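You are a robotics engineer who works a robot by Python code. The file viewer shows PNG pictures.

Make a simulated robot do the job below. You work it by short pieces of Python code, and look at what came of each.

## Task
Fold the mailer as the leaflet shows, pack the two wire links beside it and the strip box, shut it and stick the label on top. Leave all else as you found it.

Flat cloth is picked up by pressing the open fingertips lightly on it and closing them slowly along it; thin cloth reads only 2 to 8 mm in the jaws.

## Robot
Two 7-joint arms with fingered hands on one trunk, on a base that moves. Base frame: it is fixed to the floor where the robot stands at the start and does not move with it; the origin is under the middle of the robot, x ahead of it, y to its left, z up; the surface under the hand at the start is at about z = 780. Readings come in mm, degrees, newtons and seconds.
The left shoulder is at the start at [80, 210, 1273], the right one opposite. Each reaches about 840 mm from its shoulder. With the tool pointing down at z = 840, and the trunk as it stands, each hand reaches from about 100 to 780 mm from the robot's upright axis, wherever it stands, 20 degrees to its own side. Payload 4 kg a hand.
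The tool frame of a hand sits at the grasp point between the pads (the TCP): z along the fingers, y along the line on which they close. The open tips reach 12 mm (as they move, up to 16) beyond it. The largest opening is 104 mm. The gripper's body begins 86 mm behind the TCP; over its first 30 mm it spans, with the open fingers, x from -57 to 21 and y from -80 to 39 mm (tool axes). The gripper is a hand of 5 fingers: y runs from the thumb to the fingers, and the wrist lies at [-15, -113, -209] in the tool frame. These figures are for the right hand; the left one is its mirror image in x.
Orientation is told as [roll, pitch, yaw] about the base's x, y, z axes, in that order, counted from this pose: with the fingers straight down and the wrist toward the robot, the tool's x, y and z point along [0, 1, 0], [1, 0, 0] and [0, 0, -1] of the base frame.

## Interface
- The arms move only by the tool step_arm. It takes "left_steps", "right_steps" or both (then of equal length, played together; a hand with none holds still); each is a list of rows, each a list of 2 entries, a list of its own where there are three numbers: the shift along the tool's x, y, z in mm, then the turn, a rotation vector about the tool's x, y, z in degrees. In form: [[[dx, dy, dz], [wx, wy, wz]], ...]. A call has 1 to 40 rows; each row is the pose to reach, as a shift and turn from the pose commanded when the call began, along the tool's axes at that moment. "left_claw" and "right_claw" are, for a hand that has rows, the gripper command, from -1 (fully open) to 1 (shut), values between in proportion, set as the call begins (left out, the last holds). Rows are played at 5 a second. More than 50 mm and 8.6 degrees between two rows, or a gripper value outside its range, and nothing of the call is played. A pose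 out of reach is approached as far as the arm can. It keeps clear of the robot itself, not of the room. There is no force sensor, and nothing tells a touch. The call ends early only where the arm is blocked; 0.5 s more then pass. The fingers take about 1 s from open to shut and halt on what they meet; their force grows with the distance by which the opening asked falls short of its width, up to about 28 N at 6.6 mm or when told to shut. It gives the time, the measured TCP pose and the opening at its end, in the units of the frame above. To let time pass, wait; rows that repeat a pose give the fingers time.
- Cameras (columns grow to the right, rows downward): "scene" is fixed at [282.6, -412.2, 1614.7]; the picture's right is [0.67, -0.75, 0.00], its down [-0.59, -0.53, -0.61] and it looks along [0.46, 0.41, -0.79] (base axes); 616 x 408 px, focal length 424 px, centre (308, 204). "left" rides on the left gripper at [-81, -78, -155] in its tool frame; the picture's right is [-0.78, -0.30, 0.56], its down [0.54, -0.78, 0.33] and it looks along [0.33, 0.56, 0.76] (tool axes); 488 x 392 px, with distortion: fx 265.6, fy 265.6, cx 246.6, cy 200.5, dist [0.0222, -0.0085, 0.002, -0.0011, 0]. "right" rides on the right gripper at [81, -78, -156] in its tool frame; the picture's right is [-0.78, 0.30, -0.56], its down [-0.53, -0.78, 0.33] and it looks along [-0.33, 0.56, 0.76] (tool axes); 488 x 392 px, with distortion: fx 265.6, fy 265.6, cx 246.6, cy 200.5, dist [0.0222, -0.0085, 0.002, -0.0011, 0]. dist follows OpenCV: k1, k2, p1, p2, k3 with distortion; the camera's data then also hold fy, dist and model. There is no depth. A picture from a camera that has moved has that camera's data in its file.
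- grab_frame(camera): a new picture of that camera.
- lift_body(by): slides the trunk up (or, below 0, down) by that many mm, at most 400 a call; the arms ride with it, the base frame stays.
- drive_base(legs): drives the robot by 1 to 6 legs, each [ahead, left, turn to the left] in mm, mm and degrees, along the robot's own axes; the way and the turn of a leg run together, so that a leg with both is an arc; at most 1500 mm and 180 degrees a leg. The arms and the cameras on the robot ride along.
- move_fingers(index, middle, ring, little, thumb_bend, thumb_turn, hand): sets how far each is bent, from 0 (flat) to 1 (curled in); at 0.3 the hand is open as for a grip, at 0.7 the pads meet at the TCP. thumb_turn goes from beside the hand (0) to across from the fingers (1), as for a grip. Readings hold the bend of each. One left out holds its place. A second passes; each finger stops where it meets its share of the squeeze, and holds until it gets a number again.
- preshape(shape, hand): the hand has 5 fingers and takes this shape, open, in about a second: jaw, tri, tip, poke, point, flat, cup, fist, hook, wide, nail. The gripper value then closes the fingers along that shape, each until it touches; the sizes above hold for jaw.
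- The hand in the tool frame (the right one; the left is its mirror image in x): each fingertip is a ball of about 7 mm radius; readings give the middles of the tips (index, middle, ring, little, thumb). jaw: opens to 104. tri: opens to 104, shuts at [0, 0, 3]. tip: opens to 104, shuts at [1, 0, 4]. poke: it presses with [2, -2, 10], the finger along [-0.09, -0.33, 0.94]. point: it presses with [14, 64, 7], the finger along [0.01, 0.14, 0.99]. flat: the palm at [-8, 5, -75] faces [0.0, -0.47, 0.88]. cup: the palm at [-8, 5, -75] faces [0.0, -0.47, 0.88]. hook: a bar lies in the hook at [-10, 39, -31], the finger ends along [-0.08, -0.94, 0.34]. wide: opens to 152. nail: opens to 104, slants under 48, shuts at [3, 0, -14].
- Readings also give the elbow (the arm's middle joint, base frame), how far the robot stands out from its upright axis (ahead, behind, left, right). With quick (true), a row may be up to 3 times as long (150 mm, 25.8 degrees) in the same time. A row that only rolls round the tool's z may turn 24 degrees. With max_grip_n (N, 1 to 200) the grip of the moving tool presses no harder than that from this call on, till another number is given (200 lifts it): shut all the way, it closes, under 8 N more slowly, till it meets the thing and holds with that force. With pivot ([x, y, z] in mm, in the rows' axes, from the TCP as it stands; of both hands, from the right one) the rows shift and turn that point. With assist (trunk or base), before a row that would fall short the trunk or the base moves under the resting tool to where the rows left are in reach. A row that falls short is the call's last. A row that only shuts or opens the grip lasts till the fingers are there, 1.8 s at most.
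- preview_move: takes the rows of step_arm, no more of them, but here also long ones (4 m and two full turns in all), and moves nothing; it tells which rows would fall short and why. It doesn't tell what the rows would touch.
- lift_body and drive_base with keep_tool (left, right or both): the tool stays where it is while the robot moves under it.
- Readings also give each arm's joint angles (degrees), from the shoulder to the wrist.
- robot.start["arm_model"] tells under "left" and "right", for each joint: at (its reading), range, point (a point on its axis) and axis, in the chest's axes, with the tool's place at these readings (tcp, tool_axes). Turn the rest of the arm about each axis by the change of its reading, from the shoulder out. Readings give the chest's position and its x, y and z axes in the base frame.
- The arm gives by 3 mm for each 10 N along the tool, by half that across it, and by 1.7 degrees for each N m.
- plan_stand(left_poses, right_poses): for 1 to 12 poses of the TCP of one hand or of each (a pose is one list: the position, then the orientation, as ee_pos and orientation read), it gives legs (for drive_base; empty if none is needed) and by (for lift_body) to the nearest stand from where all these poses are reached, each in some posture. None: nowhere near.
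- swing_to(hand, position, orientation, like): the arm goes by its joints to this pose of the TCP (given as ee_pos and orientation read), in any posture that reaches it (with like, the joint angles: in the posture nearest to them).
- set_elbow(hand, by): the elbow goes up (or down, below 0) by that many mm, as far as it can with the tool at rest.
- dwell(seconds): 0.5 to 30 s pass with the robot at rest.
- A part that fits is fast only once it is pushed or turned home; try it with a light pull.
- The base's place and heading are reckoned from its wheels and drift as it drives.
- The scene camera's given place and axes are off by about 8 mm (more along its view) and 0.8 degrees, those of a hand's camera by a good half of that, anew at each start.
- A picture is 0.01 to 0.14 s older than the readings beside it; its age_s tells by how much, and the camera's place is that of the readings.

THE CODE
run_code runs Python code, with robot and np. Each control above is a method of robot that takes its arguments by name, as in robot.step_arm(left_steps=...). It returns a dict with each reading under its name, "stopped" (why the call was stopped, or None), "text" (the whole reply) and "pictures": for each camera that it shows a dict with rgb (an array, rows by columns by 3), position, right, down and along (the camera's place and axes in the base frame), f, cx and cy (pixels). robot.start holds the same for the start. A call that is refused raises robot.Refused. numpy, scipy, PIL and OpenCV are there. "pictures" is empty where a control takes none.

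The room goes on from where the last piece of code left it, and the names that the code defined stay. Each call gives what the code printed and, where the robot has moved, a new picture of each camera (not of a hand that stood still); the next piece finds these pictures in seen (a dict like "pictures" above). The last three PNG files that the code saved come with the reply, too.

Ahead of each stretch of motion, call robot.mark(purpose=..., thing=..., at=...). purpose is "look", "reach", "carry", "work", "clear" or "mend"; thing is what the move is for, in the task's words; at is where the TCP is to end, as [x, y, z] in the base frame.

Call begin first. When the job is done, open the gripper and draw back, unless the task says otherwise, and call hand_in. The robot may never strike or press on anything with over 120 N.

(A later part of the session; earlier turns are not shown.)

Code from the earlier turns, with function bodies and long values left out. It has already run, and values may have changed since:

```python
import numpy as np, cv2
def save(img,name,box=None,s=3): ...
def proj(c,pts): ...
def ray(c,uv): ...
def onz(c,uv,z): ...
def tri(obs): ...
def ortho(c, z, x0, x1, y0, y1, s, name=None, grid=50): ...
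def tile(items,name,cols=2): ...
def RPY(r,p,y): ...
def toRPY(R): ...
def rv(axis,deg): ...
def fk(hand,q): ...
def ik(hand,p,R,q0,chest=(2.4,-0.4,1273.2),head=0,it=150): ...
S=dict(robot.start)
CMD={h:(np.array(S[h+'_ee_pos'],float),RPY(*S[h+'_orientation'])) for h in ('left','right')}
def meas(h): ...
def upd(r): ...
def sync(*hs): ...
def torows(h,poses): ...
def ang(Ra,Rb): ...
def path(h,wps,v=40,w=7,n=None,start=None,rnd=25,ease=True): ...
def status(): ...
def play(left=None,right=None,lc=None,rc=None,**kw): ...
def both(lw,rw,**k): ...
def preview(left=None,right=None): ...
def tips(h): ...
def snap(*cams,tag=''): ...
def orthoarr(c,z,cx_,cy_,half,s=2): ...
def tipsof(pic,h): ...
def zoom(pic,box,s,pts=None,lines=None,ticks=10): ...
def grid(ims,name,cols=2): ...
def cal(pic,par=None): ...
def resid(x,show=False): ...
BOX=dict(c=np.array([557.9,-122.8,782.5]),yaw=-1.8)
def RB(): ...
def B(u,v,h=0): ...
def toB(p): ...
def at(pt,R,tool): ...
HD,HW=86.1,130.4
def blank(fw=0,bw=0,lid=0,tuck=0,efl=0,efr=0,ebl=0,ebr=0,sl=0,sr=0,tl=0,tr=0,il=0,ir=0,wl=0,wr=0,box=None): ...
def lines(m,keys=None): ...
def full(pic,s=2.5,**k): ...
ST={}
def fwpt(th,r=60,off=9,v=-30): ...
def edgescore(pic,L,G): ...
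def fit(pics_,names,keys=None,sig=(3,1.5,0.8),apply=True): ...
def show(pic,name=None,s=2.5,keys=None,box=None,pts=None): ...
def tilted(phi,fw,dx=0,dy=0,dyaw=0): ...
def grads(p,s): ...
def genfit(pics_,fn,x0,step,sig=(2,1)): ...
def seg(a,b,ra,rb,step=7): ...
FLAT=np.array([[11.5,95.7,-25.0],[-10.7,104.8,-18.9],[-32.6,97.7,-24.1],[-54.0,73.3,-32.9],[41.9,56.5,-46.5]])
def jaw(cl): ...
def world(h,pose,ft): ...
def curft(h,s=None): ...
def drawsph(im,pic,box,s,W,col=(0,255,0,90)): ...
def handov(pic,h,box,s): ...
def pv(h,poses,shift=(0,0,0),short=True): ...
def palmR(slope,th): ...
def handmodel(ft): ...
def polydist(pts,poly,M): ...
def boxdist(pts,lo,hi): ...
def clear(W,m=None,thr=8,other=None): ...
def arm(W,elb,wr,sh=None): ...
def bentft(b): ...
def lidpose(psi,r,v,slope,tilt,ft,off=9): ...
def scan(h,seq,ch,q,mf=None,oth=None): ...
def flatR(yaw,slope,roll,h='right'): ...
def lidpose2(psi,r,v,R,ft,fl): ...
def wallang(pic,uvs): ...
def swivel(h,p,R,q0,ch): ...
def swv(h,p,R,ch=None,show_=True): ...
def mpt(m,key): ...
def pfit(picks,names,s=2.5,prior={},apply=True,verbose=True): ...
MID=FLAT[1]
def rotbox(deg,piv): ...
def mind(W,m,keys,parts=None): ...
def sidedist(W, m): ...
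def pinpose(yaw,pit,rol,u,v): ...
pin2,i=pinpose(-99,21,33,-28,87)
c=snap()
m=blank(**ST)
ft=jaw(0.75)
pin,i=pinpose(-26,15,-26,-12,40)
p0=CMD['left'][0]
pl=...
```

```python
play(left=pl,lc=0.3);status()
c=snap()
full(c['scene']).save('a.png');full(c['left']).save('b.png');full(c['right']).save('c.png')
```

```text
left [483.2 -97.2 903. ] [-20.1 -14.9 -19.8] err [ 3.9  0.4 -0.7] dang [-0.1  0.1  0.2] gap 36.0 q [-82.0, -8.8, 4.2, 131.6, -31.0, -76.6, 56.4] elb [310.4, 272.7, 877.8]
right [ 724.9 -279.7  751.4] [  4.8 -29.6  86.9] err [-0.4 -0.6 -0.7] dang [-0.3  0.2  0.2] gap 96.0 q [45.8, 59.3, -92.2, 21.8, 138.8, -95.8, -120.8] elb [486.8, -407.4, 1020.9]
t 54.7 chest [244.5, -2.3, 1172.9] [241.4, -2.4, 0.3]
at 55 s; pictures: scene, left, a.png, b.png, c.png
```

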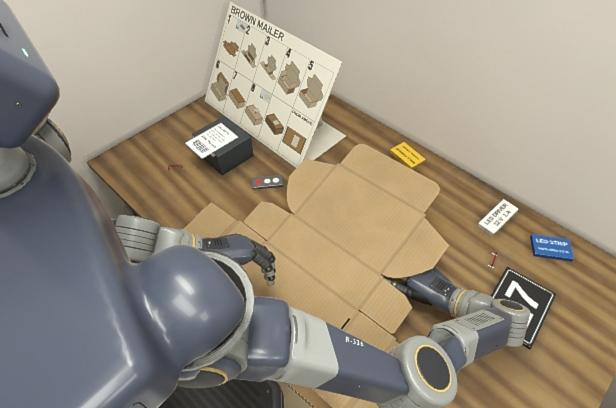

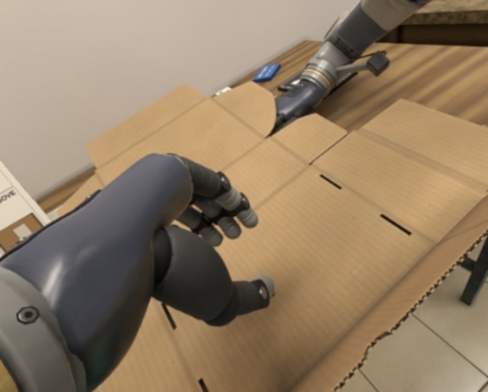

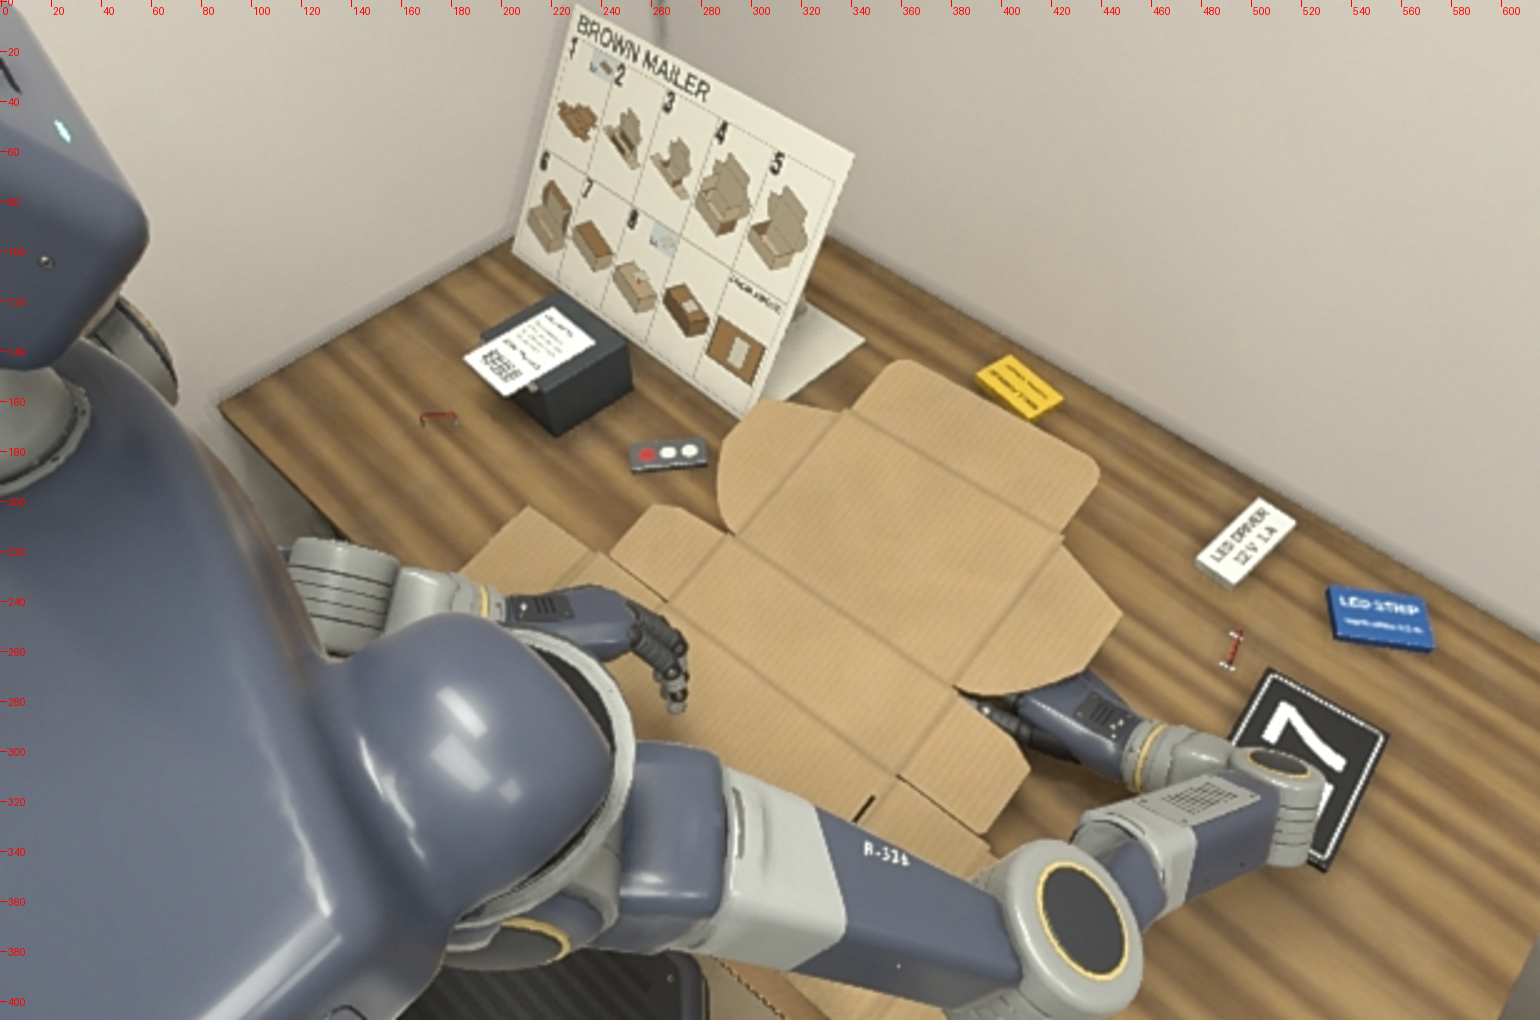

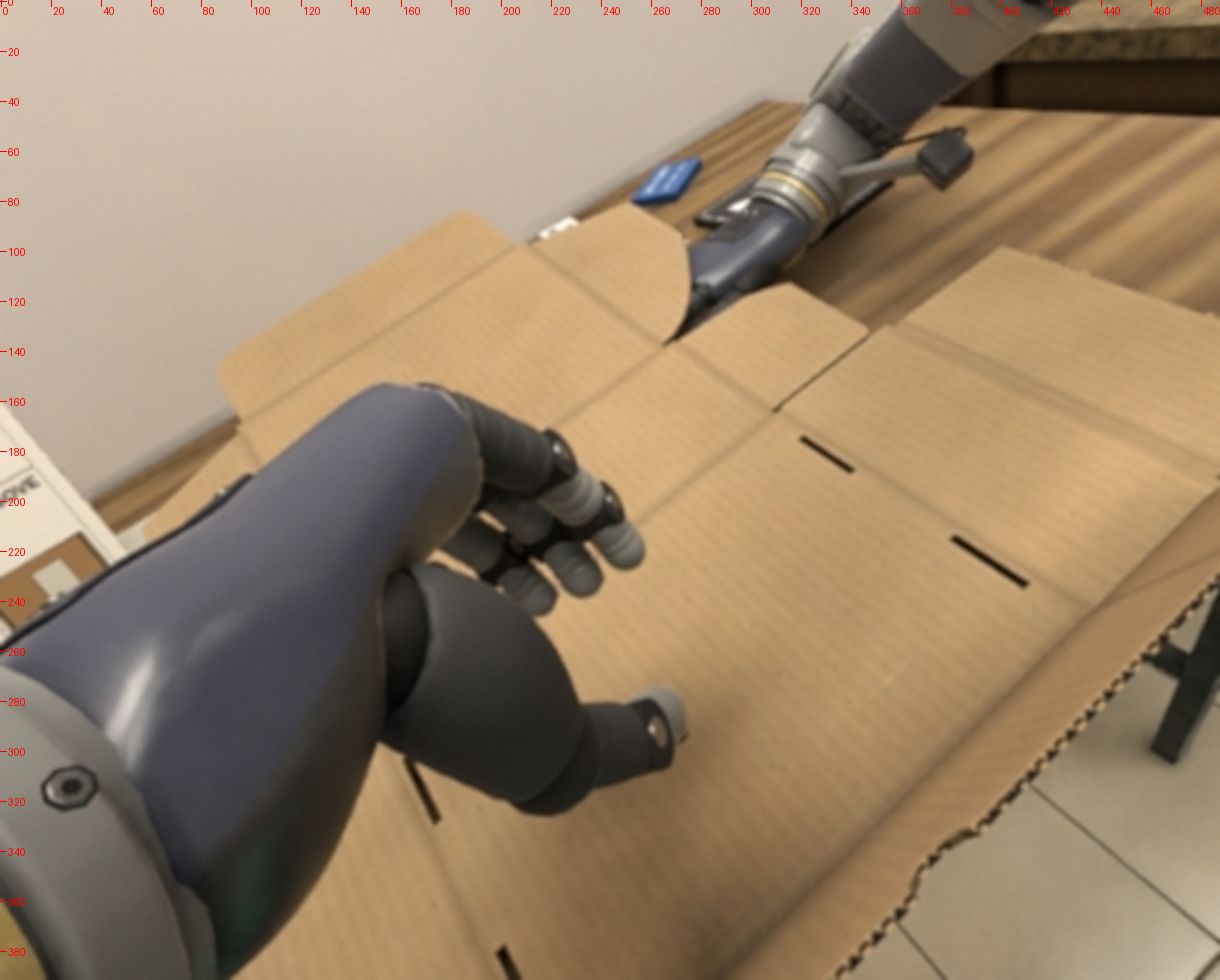

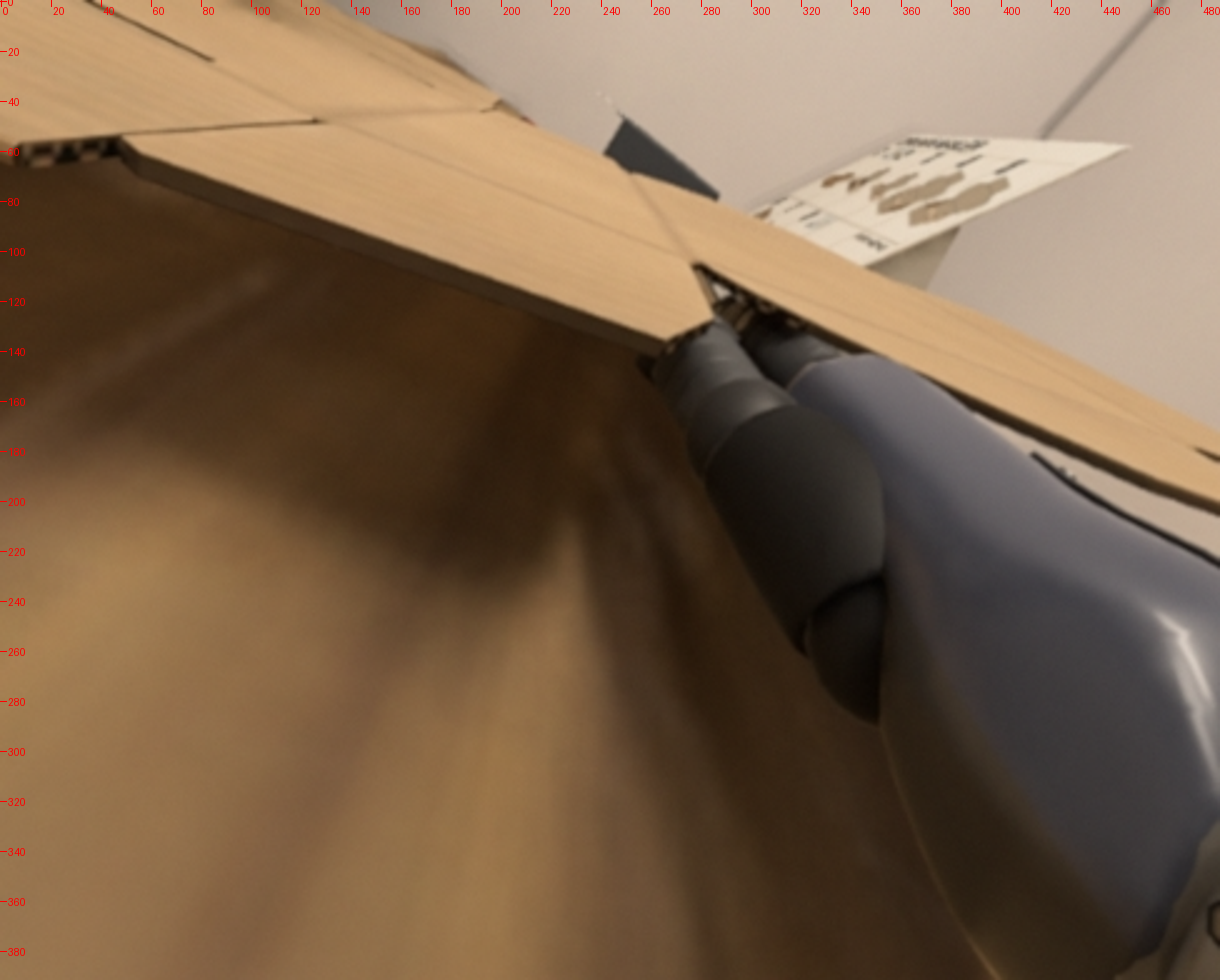

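```python
BOX['c']=np.array([522.,-123,782.5])
pin,i=pinpose(-26,15,-24,-12,8)
pinp=(pin[0]+[-2,0,-8],pin[1])
pl=path('left',[(pin[0]+[-2,0,45],pin[1]),pinp],v=18,rnd=10)
print(pv('left',pl))
for p,R in pl: print(np.round(toB(p)),clear(world('left',(p,R),ft),blank(**ST),thr=4))
robot.mark(purpose='reach',thing='mailer base',at=[float(a) for a in pinp[0]])
play(left=pl,lc=0.75);status();print(toB(tips('left')))
c=snap()
ST.update(bw=24,lid=3)
fit([c['scene']],['x','y','yaw','bw','lid'],keys=['bw','lid','tuck','wr','wl','ebr','ebl','il'])
show(c['scene'],'a.png');show(c['left'],'b.png');show(c['right'],'c.png')
```

```text
every row is in reach
[-42.  21. 111.] 
[-42.  15. 101.] 
[-41.   9.  88.] 
[-41.   1.  75.] 
[-40.  -5.  60.] 
[-40.  -6.  45.] 
[-40.  -6.  31.] 
[-40.  -6.  18.] ring-base 3, thumb-base 3
[-40.  -6.   7.] index-base 1, middle-base -5, middle-TABLE -2, ring-base -8, ring-TABLE -5, little-base -2, little-TABLE 1, thumb-base -8, thumb-TABLE -5, wrist-fw -2
left [ 486.4 -129.5  799.7] [-24.1 -16.  -25.8] err [4.6 0.6 9.8] dang [-0.5 -0.9  0.2] gap 12.5 q [-78.1, -16.5, 5.3, 113.4, -27.8, -45.7, 62.7] elb [296.0, 311.5, 891.2]
right [ 723.9 -279.7  750.7] [  4.4 -29.6  87.2] err [-1.4 -0.6 -1.4] dang [-0.3 -0.2  0.3] gap 0.1 q [45.6, 59.1, -92.1, 21.5, 138.7, -95.7, -121.3] elb [491.0, -406.3, 1019.6]
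t 56.9 chest [243.7, -1.4, 1174.0] [241.4, -2.4, 0.3]
[[-27.3  -17.07  19.13]
 [-18.61  -5.64  12.96]
 [-10.49  10.    11.2 ]
 [ -0.63  25.62  15.23]
 [-48.1   -2.41  10.07]]
fit [ 522.32 -119.2   782.5 ] 0.72 {'fw': 75, 'bw': np.float64(30.2), 'lid': np.float64(-2.4)}
at 57 s; pictures: scene, right, left, a.png, b.png, c.png
```

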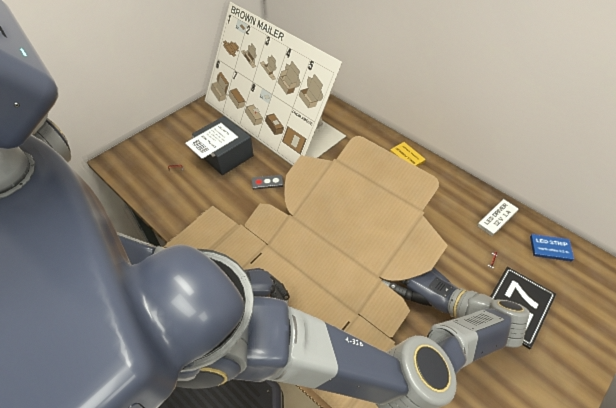

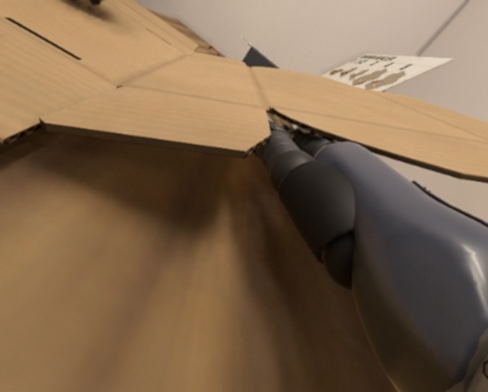

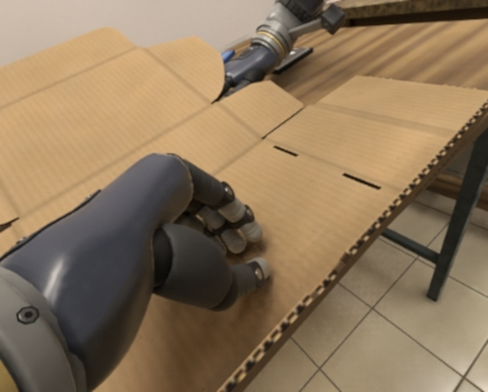

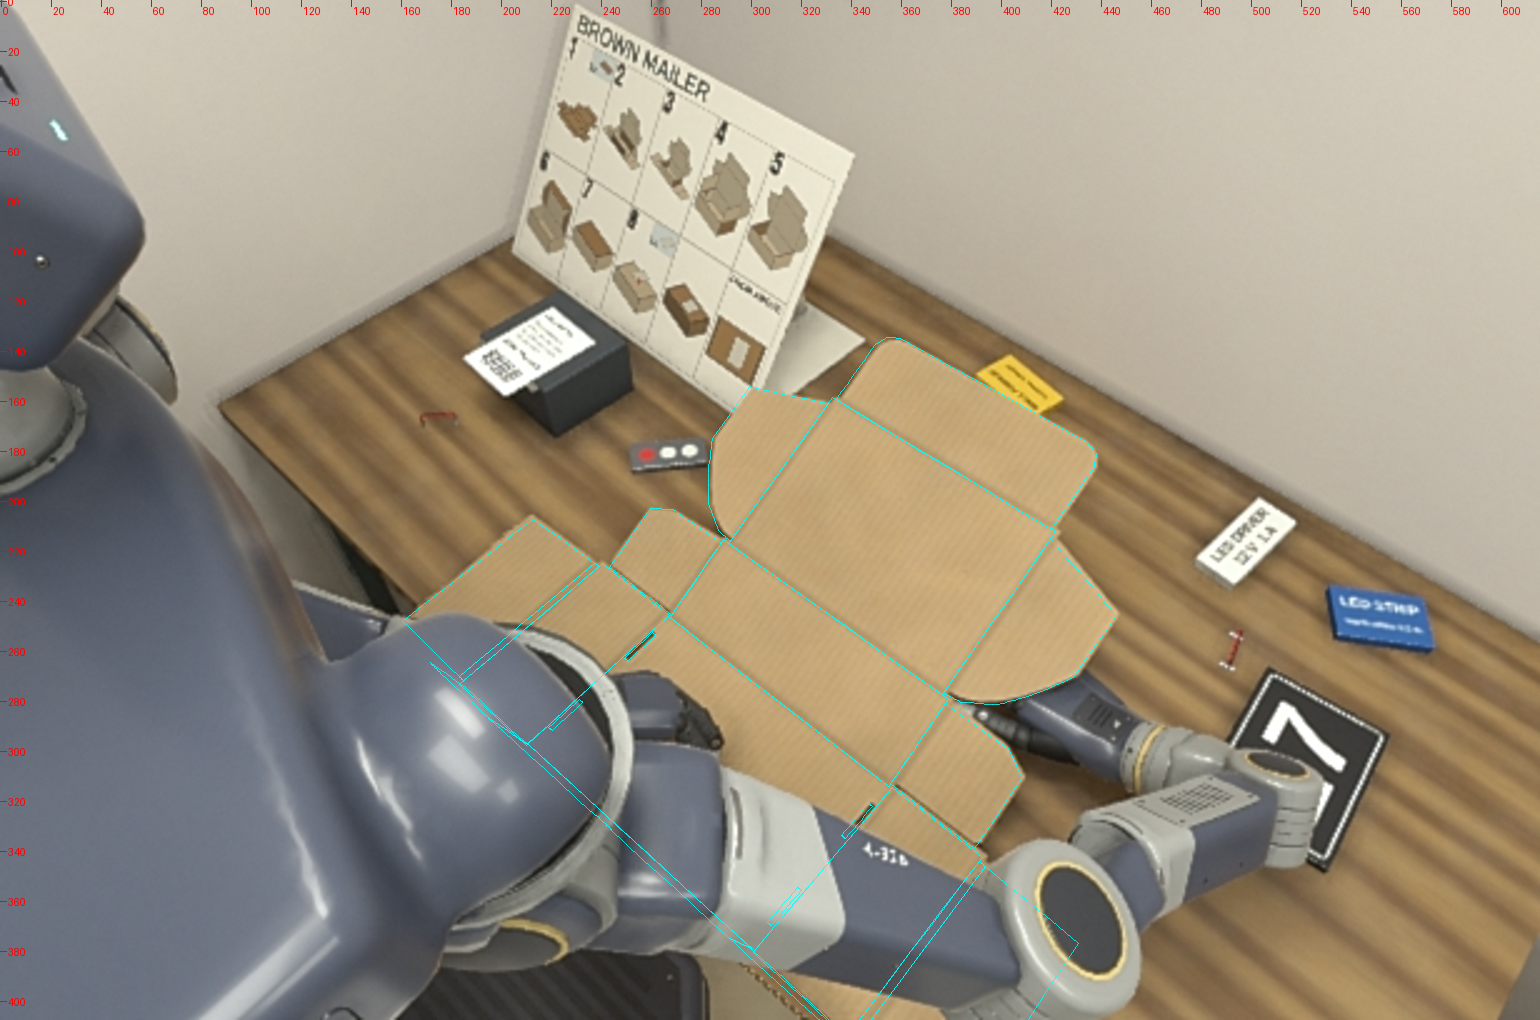

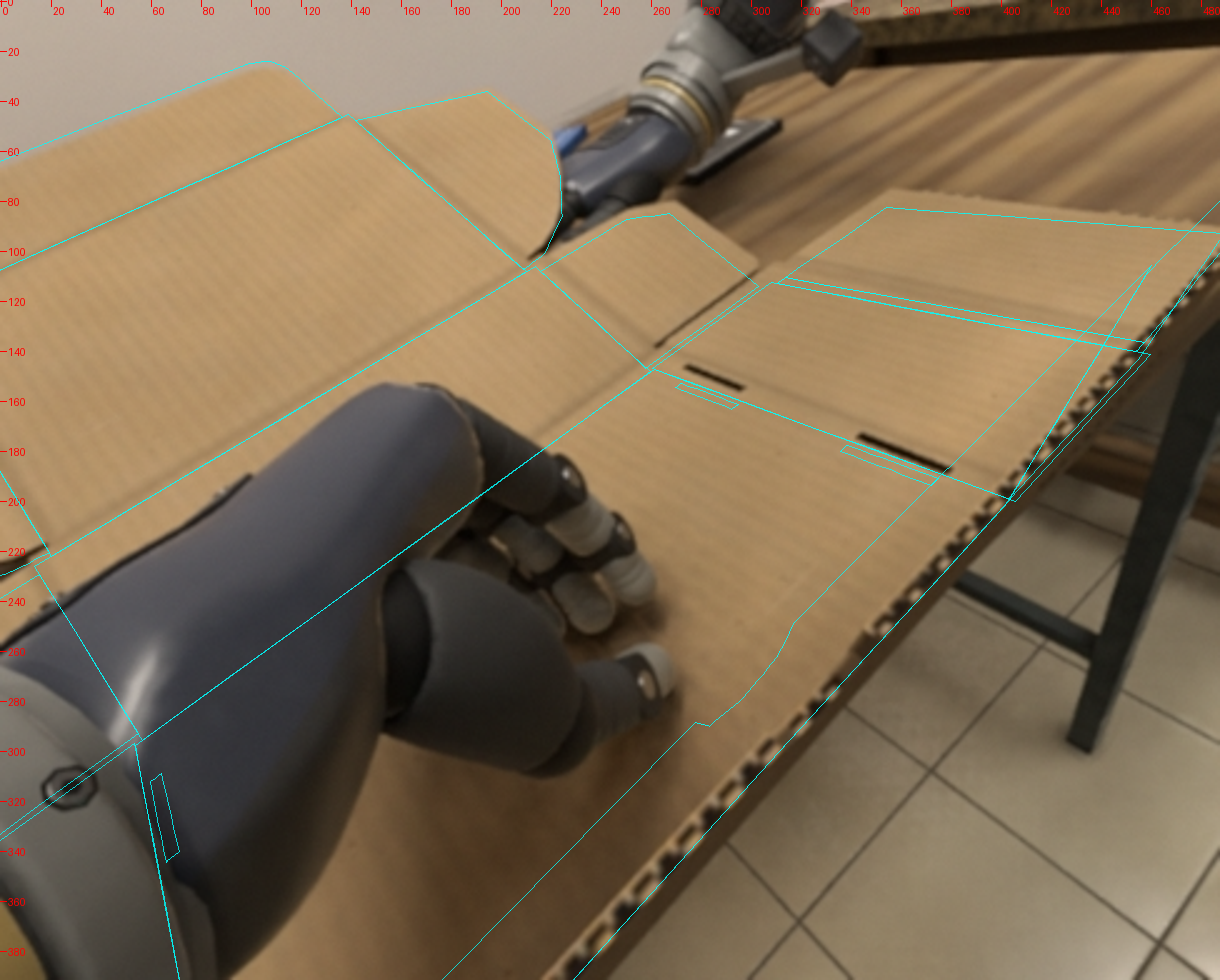

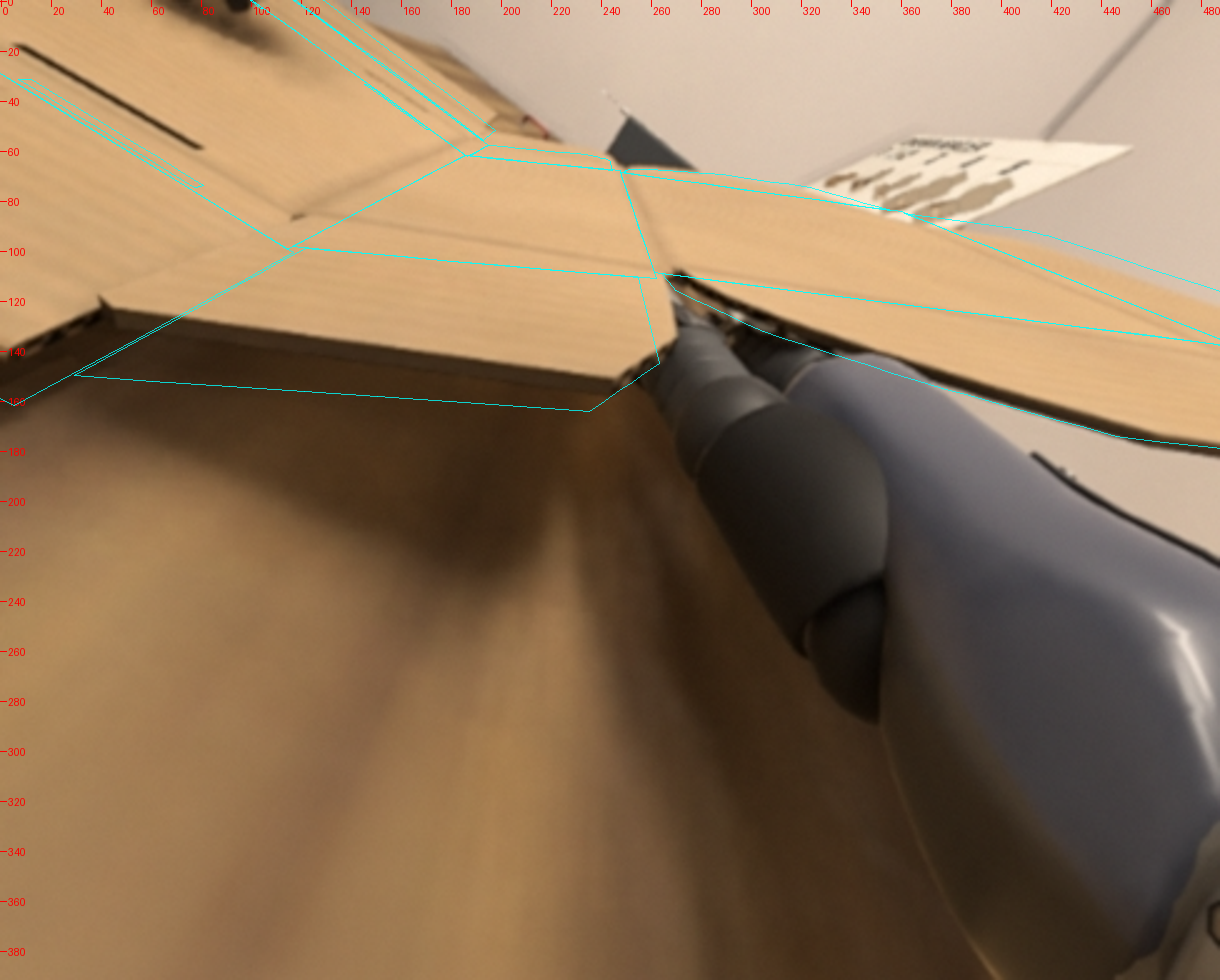

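```python
print(S['right_fingertips'],S['right_bend']);print(toB(tips('right')))
print(S['left_fingertips'],S['left_bend'])
BOX.update(c=np.array([522.,-123,782.5]),yaw=.8,tilt=(0,0))
def rotabout(pose,pt,Rr): return (np.array(pt)+Rr@(pose[0]-pt),Rr@pose[1])
ct=(tips('left')[1]+tips('left')[2])/2
Rup=RPY(-12,0,-26)@CMD['left'][1].T
pinU=rotabout(CMD['left'],ct-np.array([4.6,0.6,9.8]),Rup)
print(toB(pinU[0]+curft('left')*[-1,1,1]@pinU[1].T))
for b in (90,100,110,120,130): print(b,sidedist(world('left',(pinU[0]+[2,0,8],pinU[1]),curft('left')),blank(fw=75,bw=b,lid=8)),sidedist(world('left',meas('left'),curft('left')),blank(fw=75,bw=b,lid=8)))
def lidpose3(psi,r,v,R,ft,fl):
    Rw=RB()@rv([0,1,0],-psi)
    p,_=at(B(HD,0,0)+Rw@np.array([r,v,-10]),R,ft[4])
    m=blank(fw=75,bw=psi-fl*(r-88.5)/r,lid=fl)
    W=world('right',(p,R),ft);A=np.vstack([W[k] for k in('index','middle','ring','little','thumb')])
    Mi=np.linalg.inv(m['_lid']);q=A[:,:3]@Mi[:3,:3].T+Mi[:3,3]
    ok=q[:,1]>-125
    pen=(q[ok,2]+A[ok,3]+1.5).max()
    return (p-m['_lid'][:3,2]*pen,R),m
KEY=((32,100,88,0,2),(45,112,88,4,2),(60,120,87,7,4),(75,124,86,9,8),(90,125,85,10,14),(105,125,84,10,22),(120,125,83,10,30),(134,125,82,10,36))
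seq=[]
for psi,r_,yw,sl,ro in KEY:
    pose,m=lidpose3(psi,r_,-106,flatR(yw,sl,ro),FLAT,8*min(1,psi/45));seq.append((psi,pose,FLAT,m))
scan('right',seq,S['chest position'],S['right_joint angles'])
print([np.round(s[1][0]+s[1][1]@MID).tolist() for s in seq])
print(pv('right',[s[1] for s in seq]))
```

```text
[[11.0, 93.6, -21.4], [-11.6, 106.4, -19.7], [-33.3, 97.4, -24.5], [-54.9, 74.6, -35.4], [41.3, 54.7, -44.7]] [0.01, 0.0, 0.0, 0.0, 0.7, 0.01]
[[ 194.57  -92.14   33.72]
 [ 217.72  -80.71   37.06]
 [ 239.1   -91.41   35.33]
 [ 259.94 -117.11   32.08]
 [ 163.35 -136.75   36.73]]
[[-5.0, 12.6, 4.0], [10.6, 13.4, 4.3], [27.4, 13.1, -1.3], [42.8, 15.9, -11.9], [-0.9, -14.1, 4.1]] [0.65, 0.66, 0.66, 0.65, 0.65, 1.0]
[[-30.61 -19.47   4.6 ]
 [-23.04  -6.27   1.06]
 [-15.37   9.58   3.05]
 [ -5.09  23.73  10.22]
 [-52.64  -3.87   3.65]]
90 61.34336515232428 63.98114164534695
100 44.951653392676235 53.432872774428006
110 26.678731069383616 35.874029891395026
120 -15.280271350587668 17.067684444594647
130 -66.57226336250528 -2.4147422760426025
32 [  46.   59.  -92.   29.  138.  -89. -118.] 0.1 [ 485. -412. 1023.] [ 751. -455.  889.] thumb-bw 5, thumb-lid 0, thumb-wr -0, palm-wr 2
45 [  53.   64.  -97.   42.  138.  -83. -110.] 0.0 [ 469. -439. 1046.] [ 747. -450.  932.] thumb-lid 0, thumb-wr -2
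60 [  60.   69. -100.   55.  137.  -79. -103.] 0.0 [ 445. -463. 1068.] [ 728. -447.  969.] thumb-lid 0, thumb-wr -2
75 [  66.   72. -104.   65.  137.  -77.  -95.] 0.0 [ 418. -481. 1086.] [ 701. -446.  990.] thumb-lid 0, thumb-wr -2
90 [  72.   73. -107.   73.  137.  -76.  -89.] 0.0 [ 391. -492. 1095.] [ 671. -448.  994.] thumb-lid 0, thumb-wr -1
105 [  78.   73. -111.   77.  136.  -77.  -83.] 0.0 [ 365. -497. 1095.] [ 640. -451.  982.] thumb-lid 0, thumb-wr -2
120 [  82.   72. -115.   80.  136.  -78.  -79.] 0.0 [ 341. -498. 1090.] [ 610. -455.  961.] thumb-lid -0, thumb-wr -2
134 [  86.   70. -119.   81.  135.  -79.  -77.] 0.0 [ 322. -497. 1083.] [ 582. -458.  937.] index-bw 1, index-lid 1, index-wr 2, middle-bw 3, middle-ebr 3, thumb-lid -0, thumb-wr -3
[[754.0, -173.0, 824.0], [750.0, -173.0, 848.0], [733.0, -175.0, 869.0], [706.0, -177.0, 882.0], [674.0, -180.0, 884.0], [640.0, -182.0, 875.0], [606.0, -184.0, 859.0], [578.0, -186.0, 838.0]]
every row is in reach
at 57 s; pictures: scene
```

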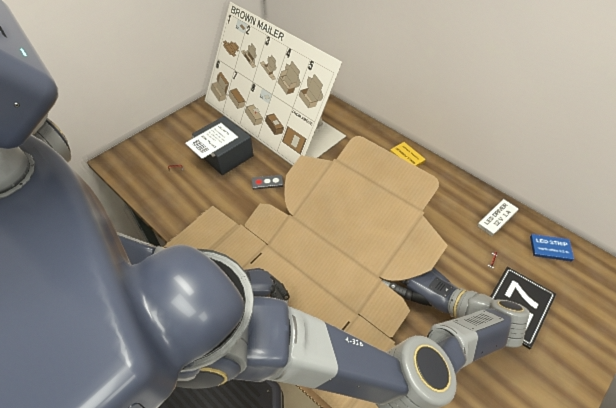

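```python
Rup=RPY(-19,0,-26)@CMD['left'][1].T
piv=ct-np.array([4.6,0.6,9.8])
pinT=CMD['left']
pinU=rotabout(CMD['left'],piv,Rup);pinU=(pinU[0]+[2,0,-2],pinU[1])
print(toB(pinU[0]+curft('left')*[-1,1,1]@pinU[1].T))
robot.mark(purpose='work',thing='mailer back wall',at=[float(a) for a in seq[3][1][0]])
pl=path('left',[pinU],w=6)
pr=[CMD['right']]*1+path('right',[s[1] for s in seq[:4]],v=14,rnd=10)
play(left=pl,right=pr);status();print(toB(tips('left')),toB(tips('right')))
c=snap()
ST.update(bw=72,lid=6)
fit([c['scene'],c['left']],['x','y','yaw','bw','lid'],keys=['bw','lid','tuck','wr','wl','ebr','ebl','il','ir'],apply=False)
show(c['scene'],'a.png');show(c['left'],'b.png');show(c['right'],'c.png')
```

```text
[[-28.4  -19.09   5.5 ]
 [-21.08  -6.37   0.14]
 [-13.36   9.57  -0.03]
 [ -2.74  24.39   4.98]
 [-50.5   -3.62   4.07]]
left [ 490.7 -130.8  807.8] [-18.6  -1.6 -25.2] err [ 5.5  0.7 17.6] dang [-0.3 -1.6  0.8] gap 13.1 q [-76.6, -3.6, 9.7, 113.7, -13.2, -70.1, 47.7] elb [308.7, 245.1, 874.3]
right [ 679.2 -269.6  828. ] [  7.5 -18.3  82.7] err [-0.9 -1.2 -4.3] dang [-0.5 -0.7  0.4] gap 0.1 q [68.1, 69.9, -101.0, 66.5, 132.8, -77.8, -94.5] elb [409.8, -480.4, 1071.0]
t 60.0 chest [242.9, -1.6, 1174.7] [241.4, -2.4, 0.3]
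[[-22.67 -18.32  23.46]
 [-15.49  -4.27  20.16]
 [-10.95  11.8   18.77]
 [  2.39  25.51  23.37]
 [-45.62  -2.44  22.64]] [[ 158.32  -67.15   95.95]
 [ 182.51  -56.35   96.01]
 [ 203.14  -68.53   95.02]
 [ 221.93  -96.03   93.23]
 [ 130.74 -106.08  111.5 ]]
fit [ 528.44 -125.97  782.5 ] 6.41 {'fw': 75, 'bw': np.float64(66.2), 'lid': np.float64(2.9)}
at 60 s; pictures: scene, right, left, a.png, b.png, c.png
```

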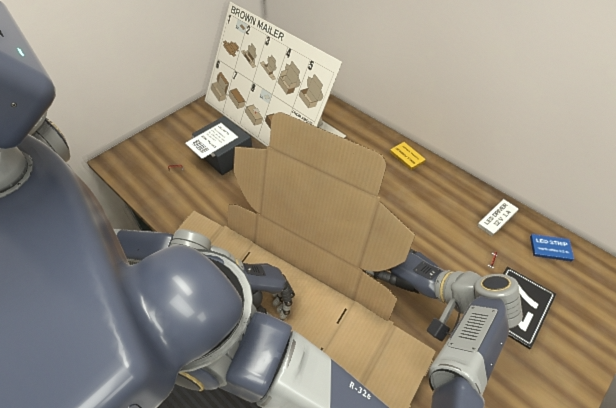

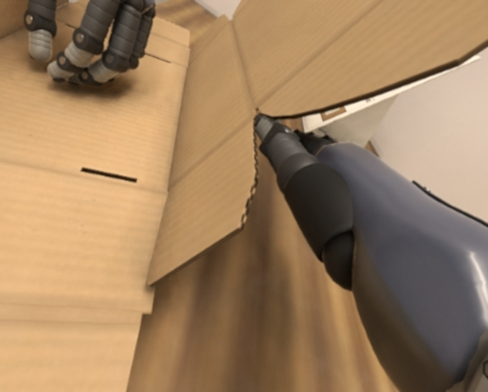

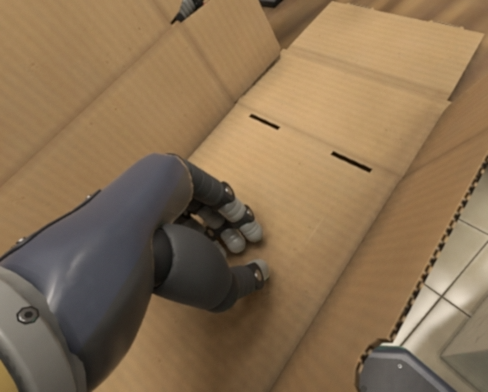

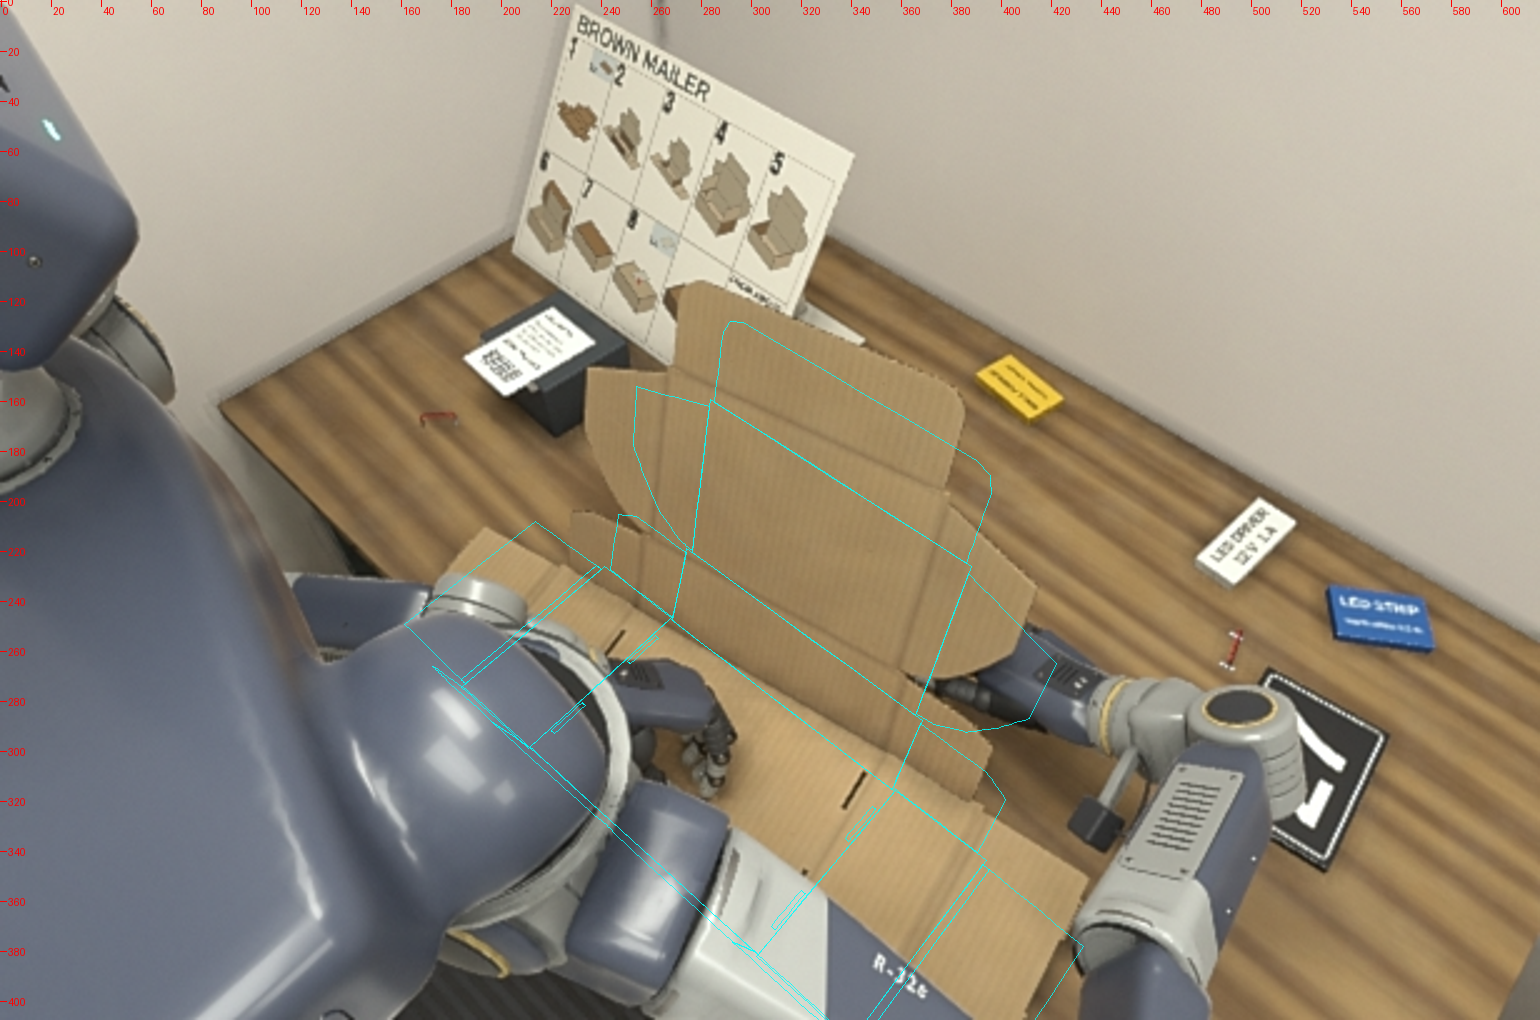

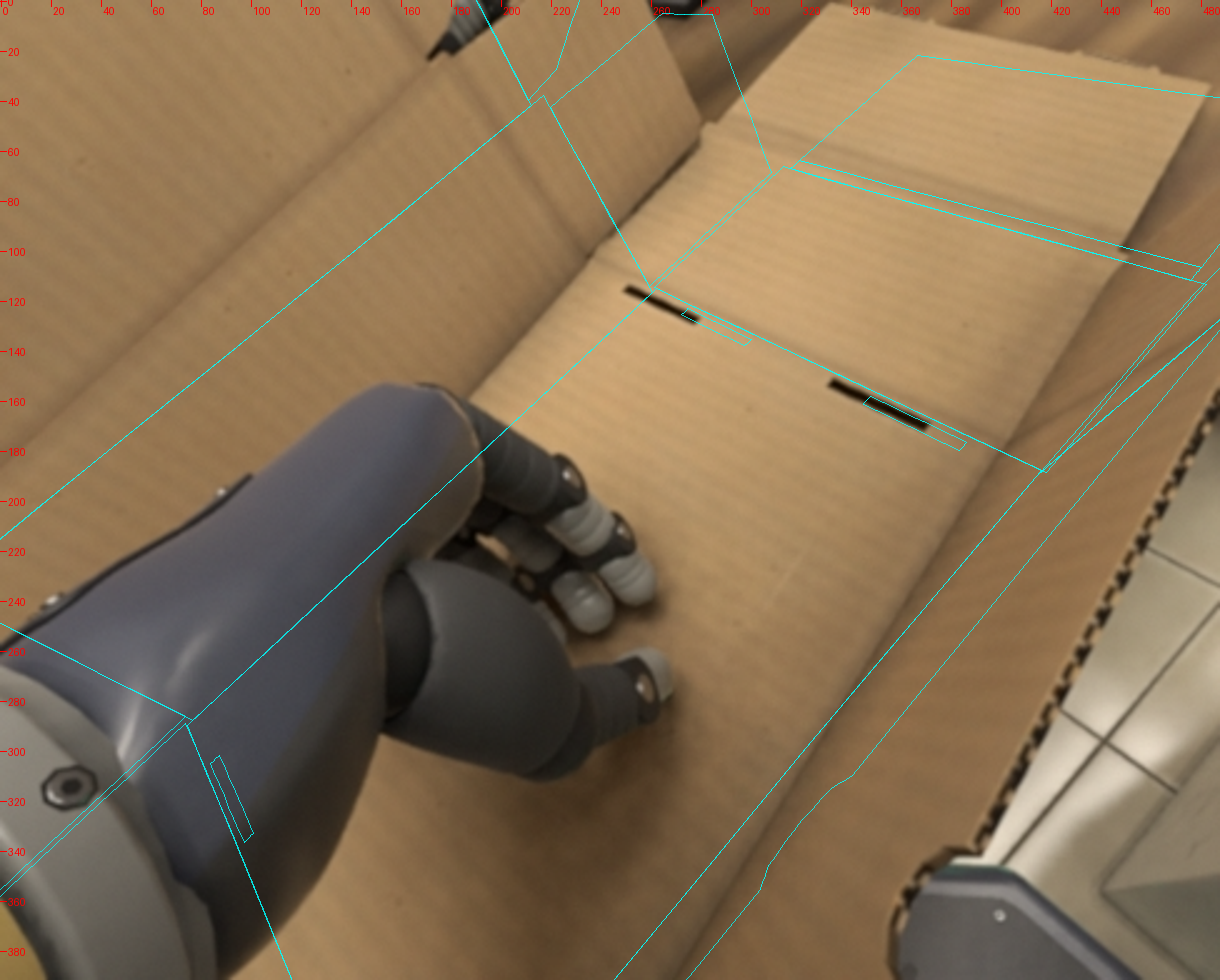

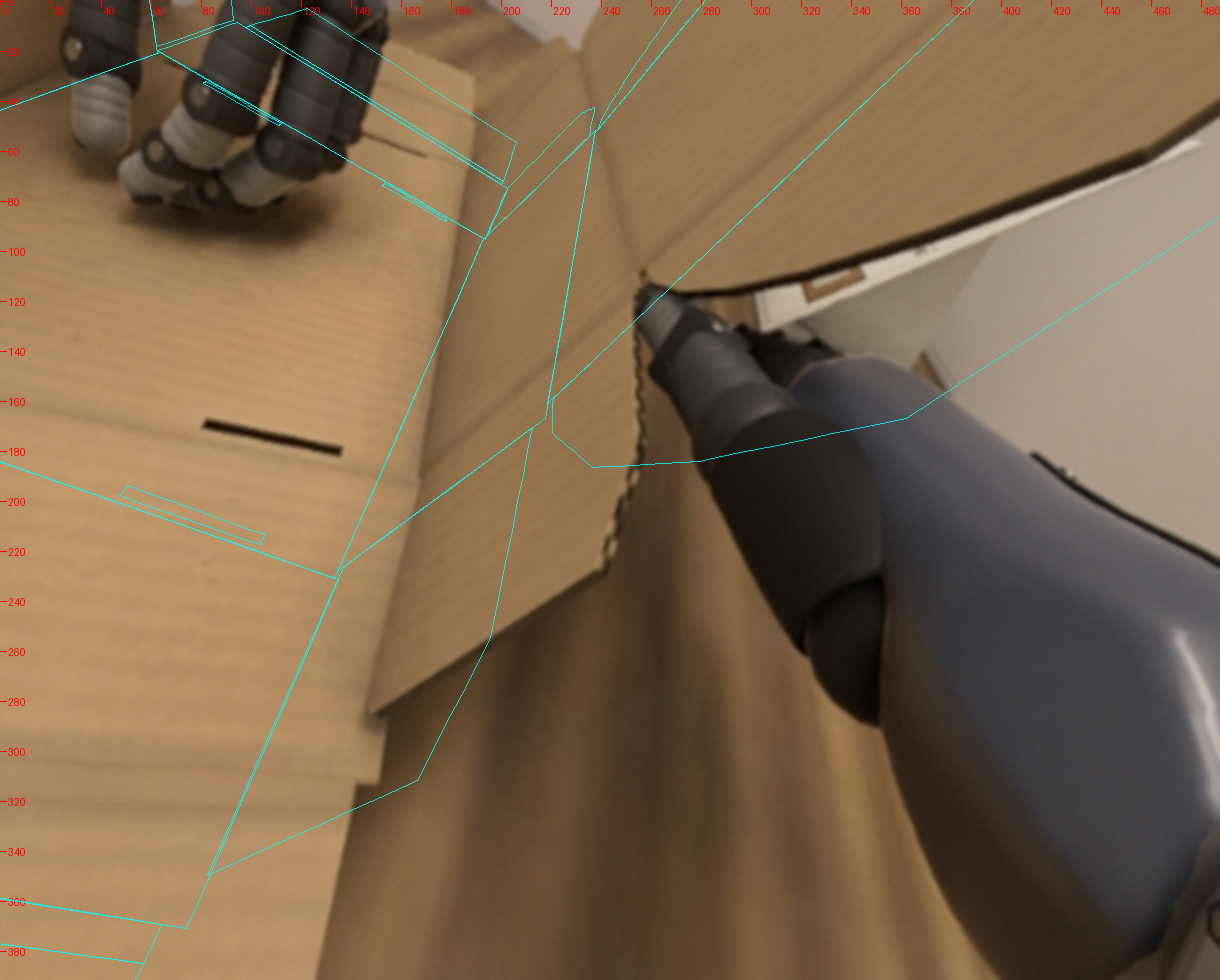

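```python
BOX.update(c=np.array([522.,-120,795]),yaw=7,tilt=(0,-9));ST.update(bw=55,lid=3,fw=70)
pfit([(c['scene'],{('wr',5):(1036,586),('wl',5):(589,367),('wl',4):(585,425),('ebr',2):(992,745),('ebl',2):(571,512),('lid',1):(945,491),('lid',2):(670,367),('lid',0):(903,669),('lid',3):(647,535),('il',2):(486,527),('ir',2):(1089,879),'slot11':(614,643),'slot-11':(854,791)}),
(c['left'],{('ebr',0):(590,253),'slot-11':(662,305),'slot-1-1':(878,405),('lid',0):(429,57),('ir',2):(830,2),('ir',1):(1212,85),('base',0):(1005,440),('fw',2):(985,850)}),
(c['right'],{('ebr',2):(605,568),('ebr',1):(370,712),('lid',0):(642,272),'slot-11':(272,438),('sr',2):(378,783)})],
['x','y','z','yaw','rx','ry','fw','bw','lid','wr','ebr'],prior={'wr':4,'ebr':4})
m=blank(**ST)
for k in ('base','bw','lid','wr','ebr','ir','il','wl','fw'): print(k,m[k][:-1].round(0).tolist())
print(tips('right'),S['right_fingertips']);print(tips('left'),S['left_fingertips'],S['left_bend'])
Mi=np.linalg.inv(m['_bw']);print(tips('right')@Mi[:3,:3].T+Mi[:3,3])
Mi=np.linalg.inv(m['_base']);print(tips('left')@Mi[:3,:3].T+Mi[:3,3])
show(c['scene'],'a.png');show(c['right'],'b.png',pts=np.vstack([tips('left'),tips('right')]))
```

```text
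c [ 516.27 -114.01  795.93] yaw 8.3 tilt [-1.3 -9.7] {'fw': 72.7, 'bw': 62.4, 'lid': -0.1, 'wr': 4.7, 'ebr': 3.9}
rms 1.58 [('scene', ('lid', 1), [2.6, 1.5]), ('left', ('ebr', 0), [-4.2, 1.2]), ('right', ('ebr', 1), [-4.5, 5.0])]
base [[451.0, -255.0, 784.0], [414.0, 3.0, 779.0], [582.0, 27.0, 808.0], [619.0, -231.0, 813.0]]
bw [[618.0, -228.0, 813.0], [645.0, -222.0, 897.0], [609.0, 30.0, 892.0], [582.0, 25.0, 808.0]]
lid [[644.0, -216.0, 897.0], [695.0, -205.0, 1057.0], [660.0, 35.0, 1052.0], [610.0, 24.0, 892.0]]
wr [[645.0, -216.0, 899.0], [646.0, -232.0, 902.0], [653.0, -257.0, 918.0], [662.0, -275.0, 943.0], [671.0, -290.0, 970.0], [690.0, -286.0, 1029.0], [693.0, -206.0, 1050.0]]
ebr [[619.0, -228.0, 816.0], [626.0, -311.0, 820.0], [647.0, -307.0, 885.0], [649.0, -284.0, 896.0], [644.0, -223.0, 893.0]]
ir [[468.0, -351.0, 787.0], [483.0, -436.0, 789.0], [639.0, -413.0, 816.0], [630.0, -327.0, 815.0]]
il [[403.0, 99.0, 777.0], [394.0, 185.0, 776.0], [550.0, 208.0, 803.0], [565.0, 122.0, 805.0]]
wl [[610.0, 24.0, 894.0], [608.0, 40.0, 895.0], [610.0, 67.0, 910.0], [614.0, 88.0, 933.0], [620.0, 107.0, 960.0], [639.0, 111.0, 1019.0], [658.0, 35.0, 1045.0]]
fw [[451.0, -253.0, 784.0], [412.0, -257.0, 861.0], [395.0, -141.0, 858.0], [398.0, -138.0, 851.0], [398.0, -130.0, 848.0], [396.0, -122.0, 851.0], [392.0, -119.0, 858.0], [375.0, -4.0, 855.0], [414.0, -0.0, 779.0]]
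[[ 681.24 -187.93  878.45]
 [ 705.28 -176.8   878.51]
 [ 726.07 -188.69  877.52]
 [ 745.25 -215.93  875.73]
 [ 654.21 -227.24  894.  ]] [[11.2, 93.0, -21.1], [-11.6, 106.4, -19.7], [-33.3, 97.4, -24.5], [-54.8, 73.5, -33.4], [36.5, 57.6, -46.1]]
[[ 499.59 -141.63  805.96]
 [ 506.57 -127.49  802.66]
 [ 510.89 -111.35  801.27]
 [ 524.03  -97.46  805.87]
 [ 476.42 -126.08  805.14]] [[-5.0, 12.6, 4.0], [11.0, 12.8, 2.1], [27.0, 9.8, -1.9], [42.8, 15.9, -11.9], [-1.0, -15.0, 2.7]] [0.65, 0.66, 0.7, 0.65, 0.65, 1.0]
[[  83.51  -98.46  -44.42]
 [  91.51  -90.87  -68.5 ]
 [  96.05 -105.58  -86.89]
 [  98.35 -135.22 -102.  ]
 [  87.66 -133.85   -9.08]]
[[-18.55 -25.18  12.79]
 [-10.27 -12.1    8.32]
 [ -3.96   3.28   6.16]
 [ 11.63  15.06   8.43]
 [-39.04  -6.47  15.89]]
at 60 s; pictures: a.png, b.png
```

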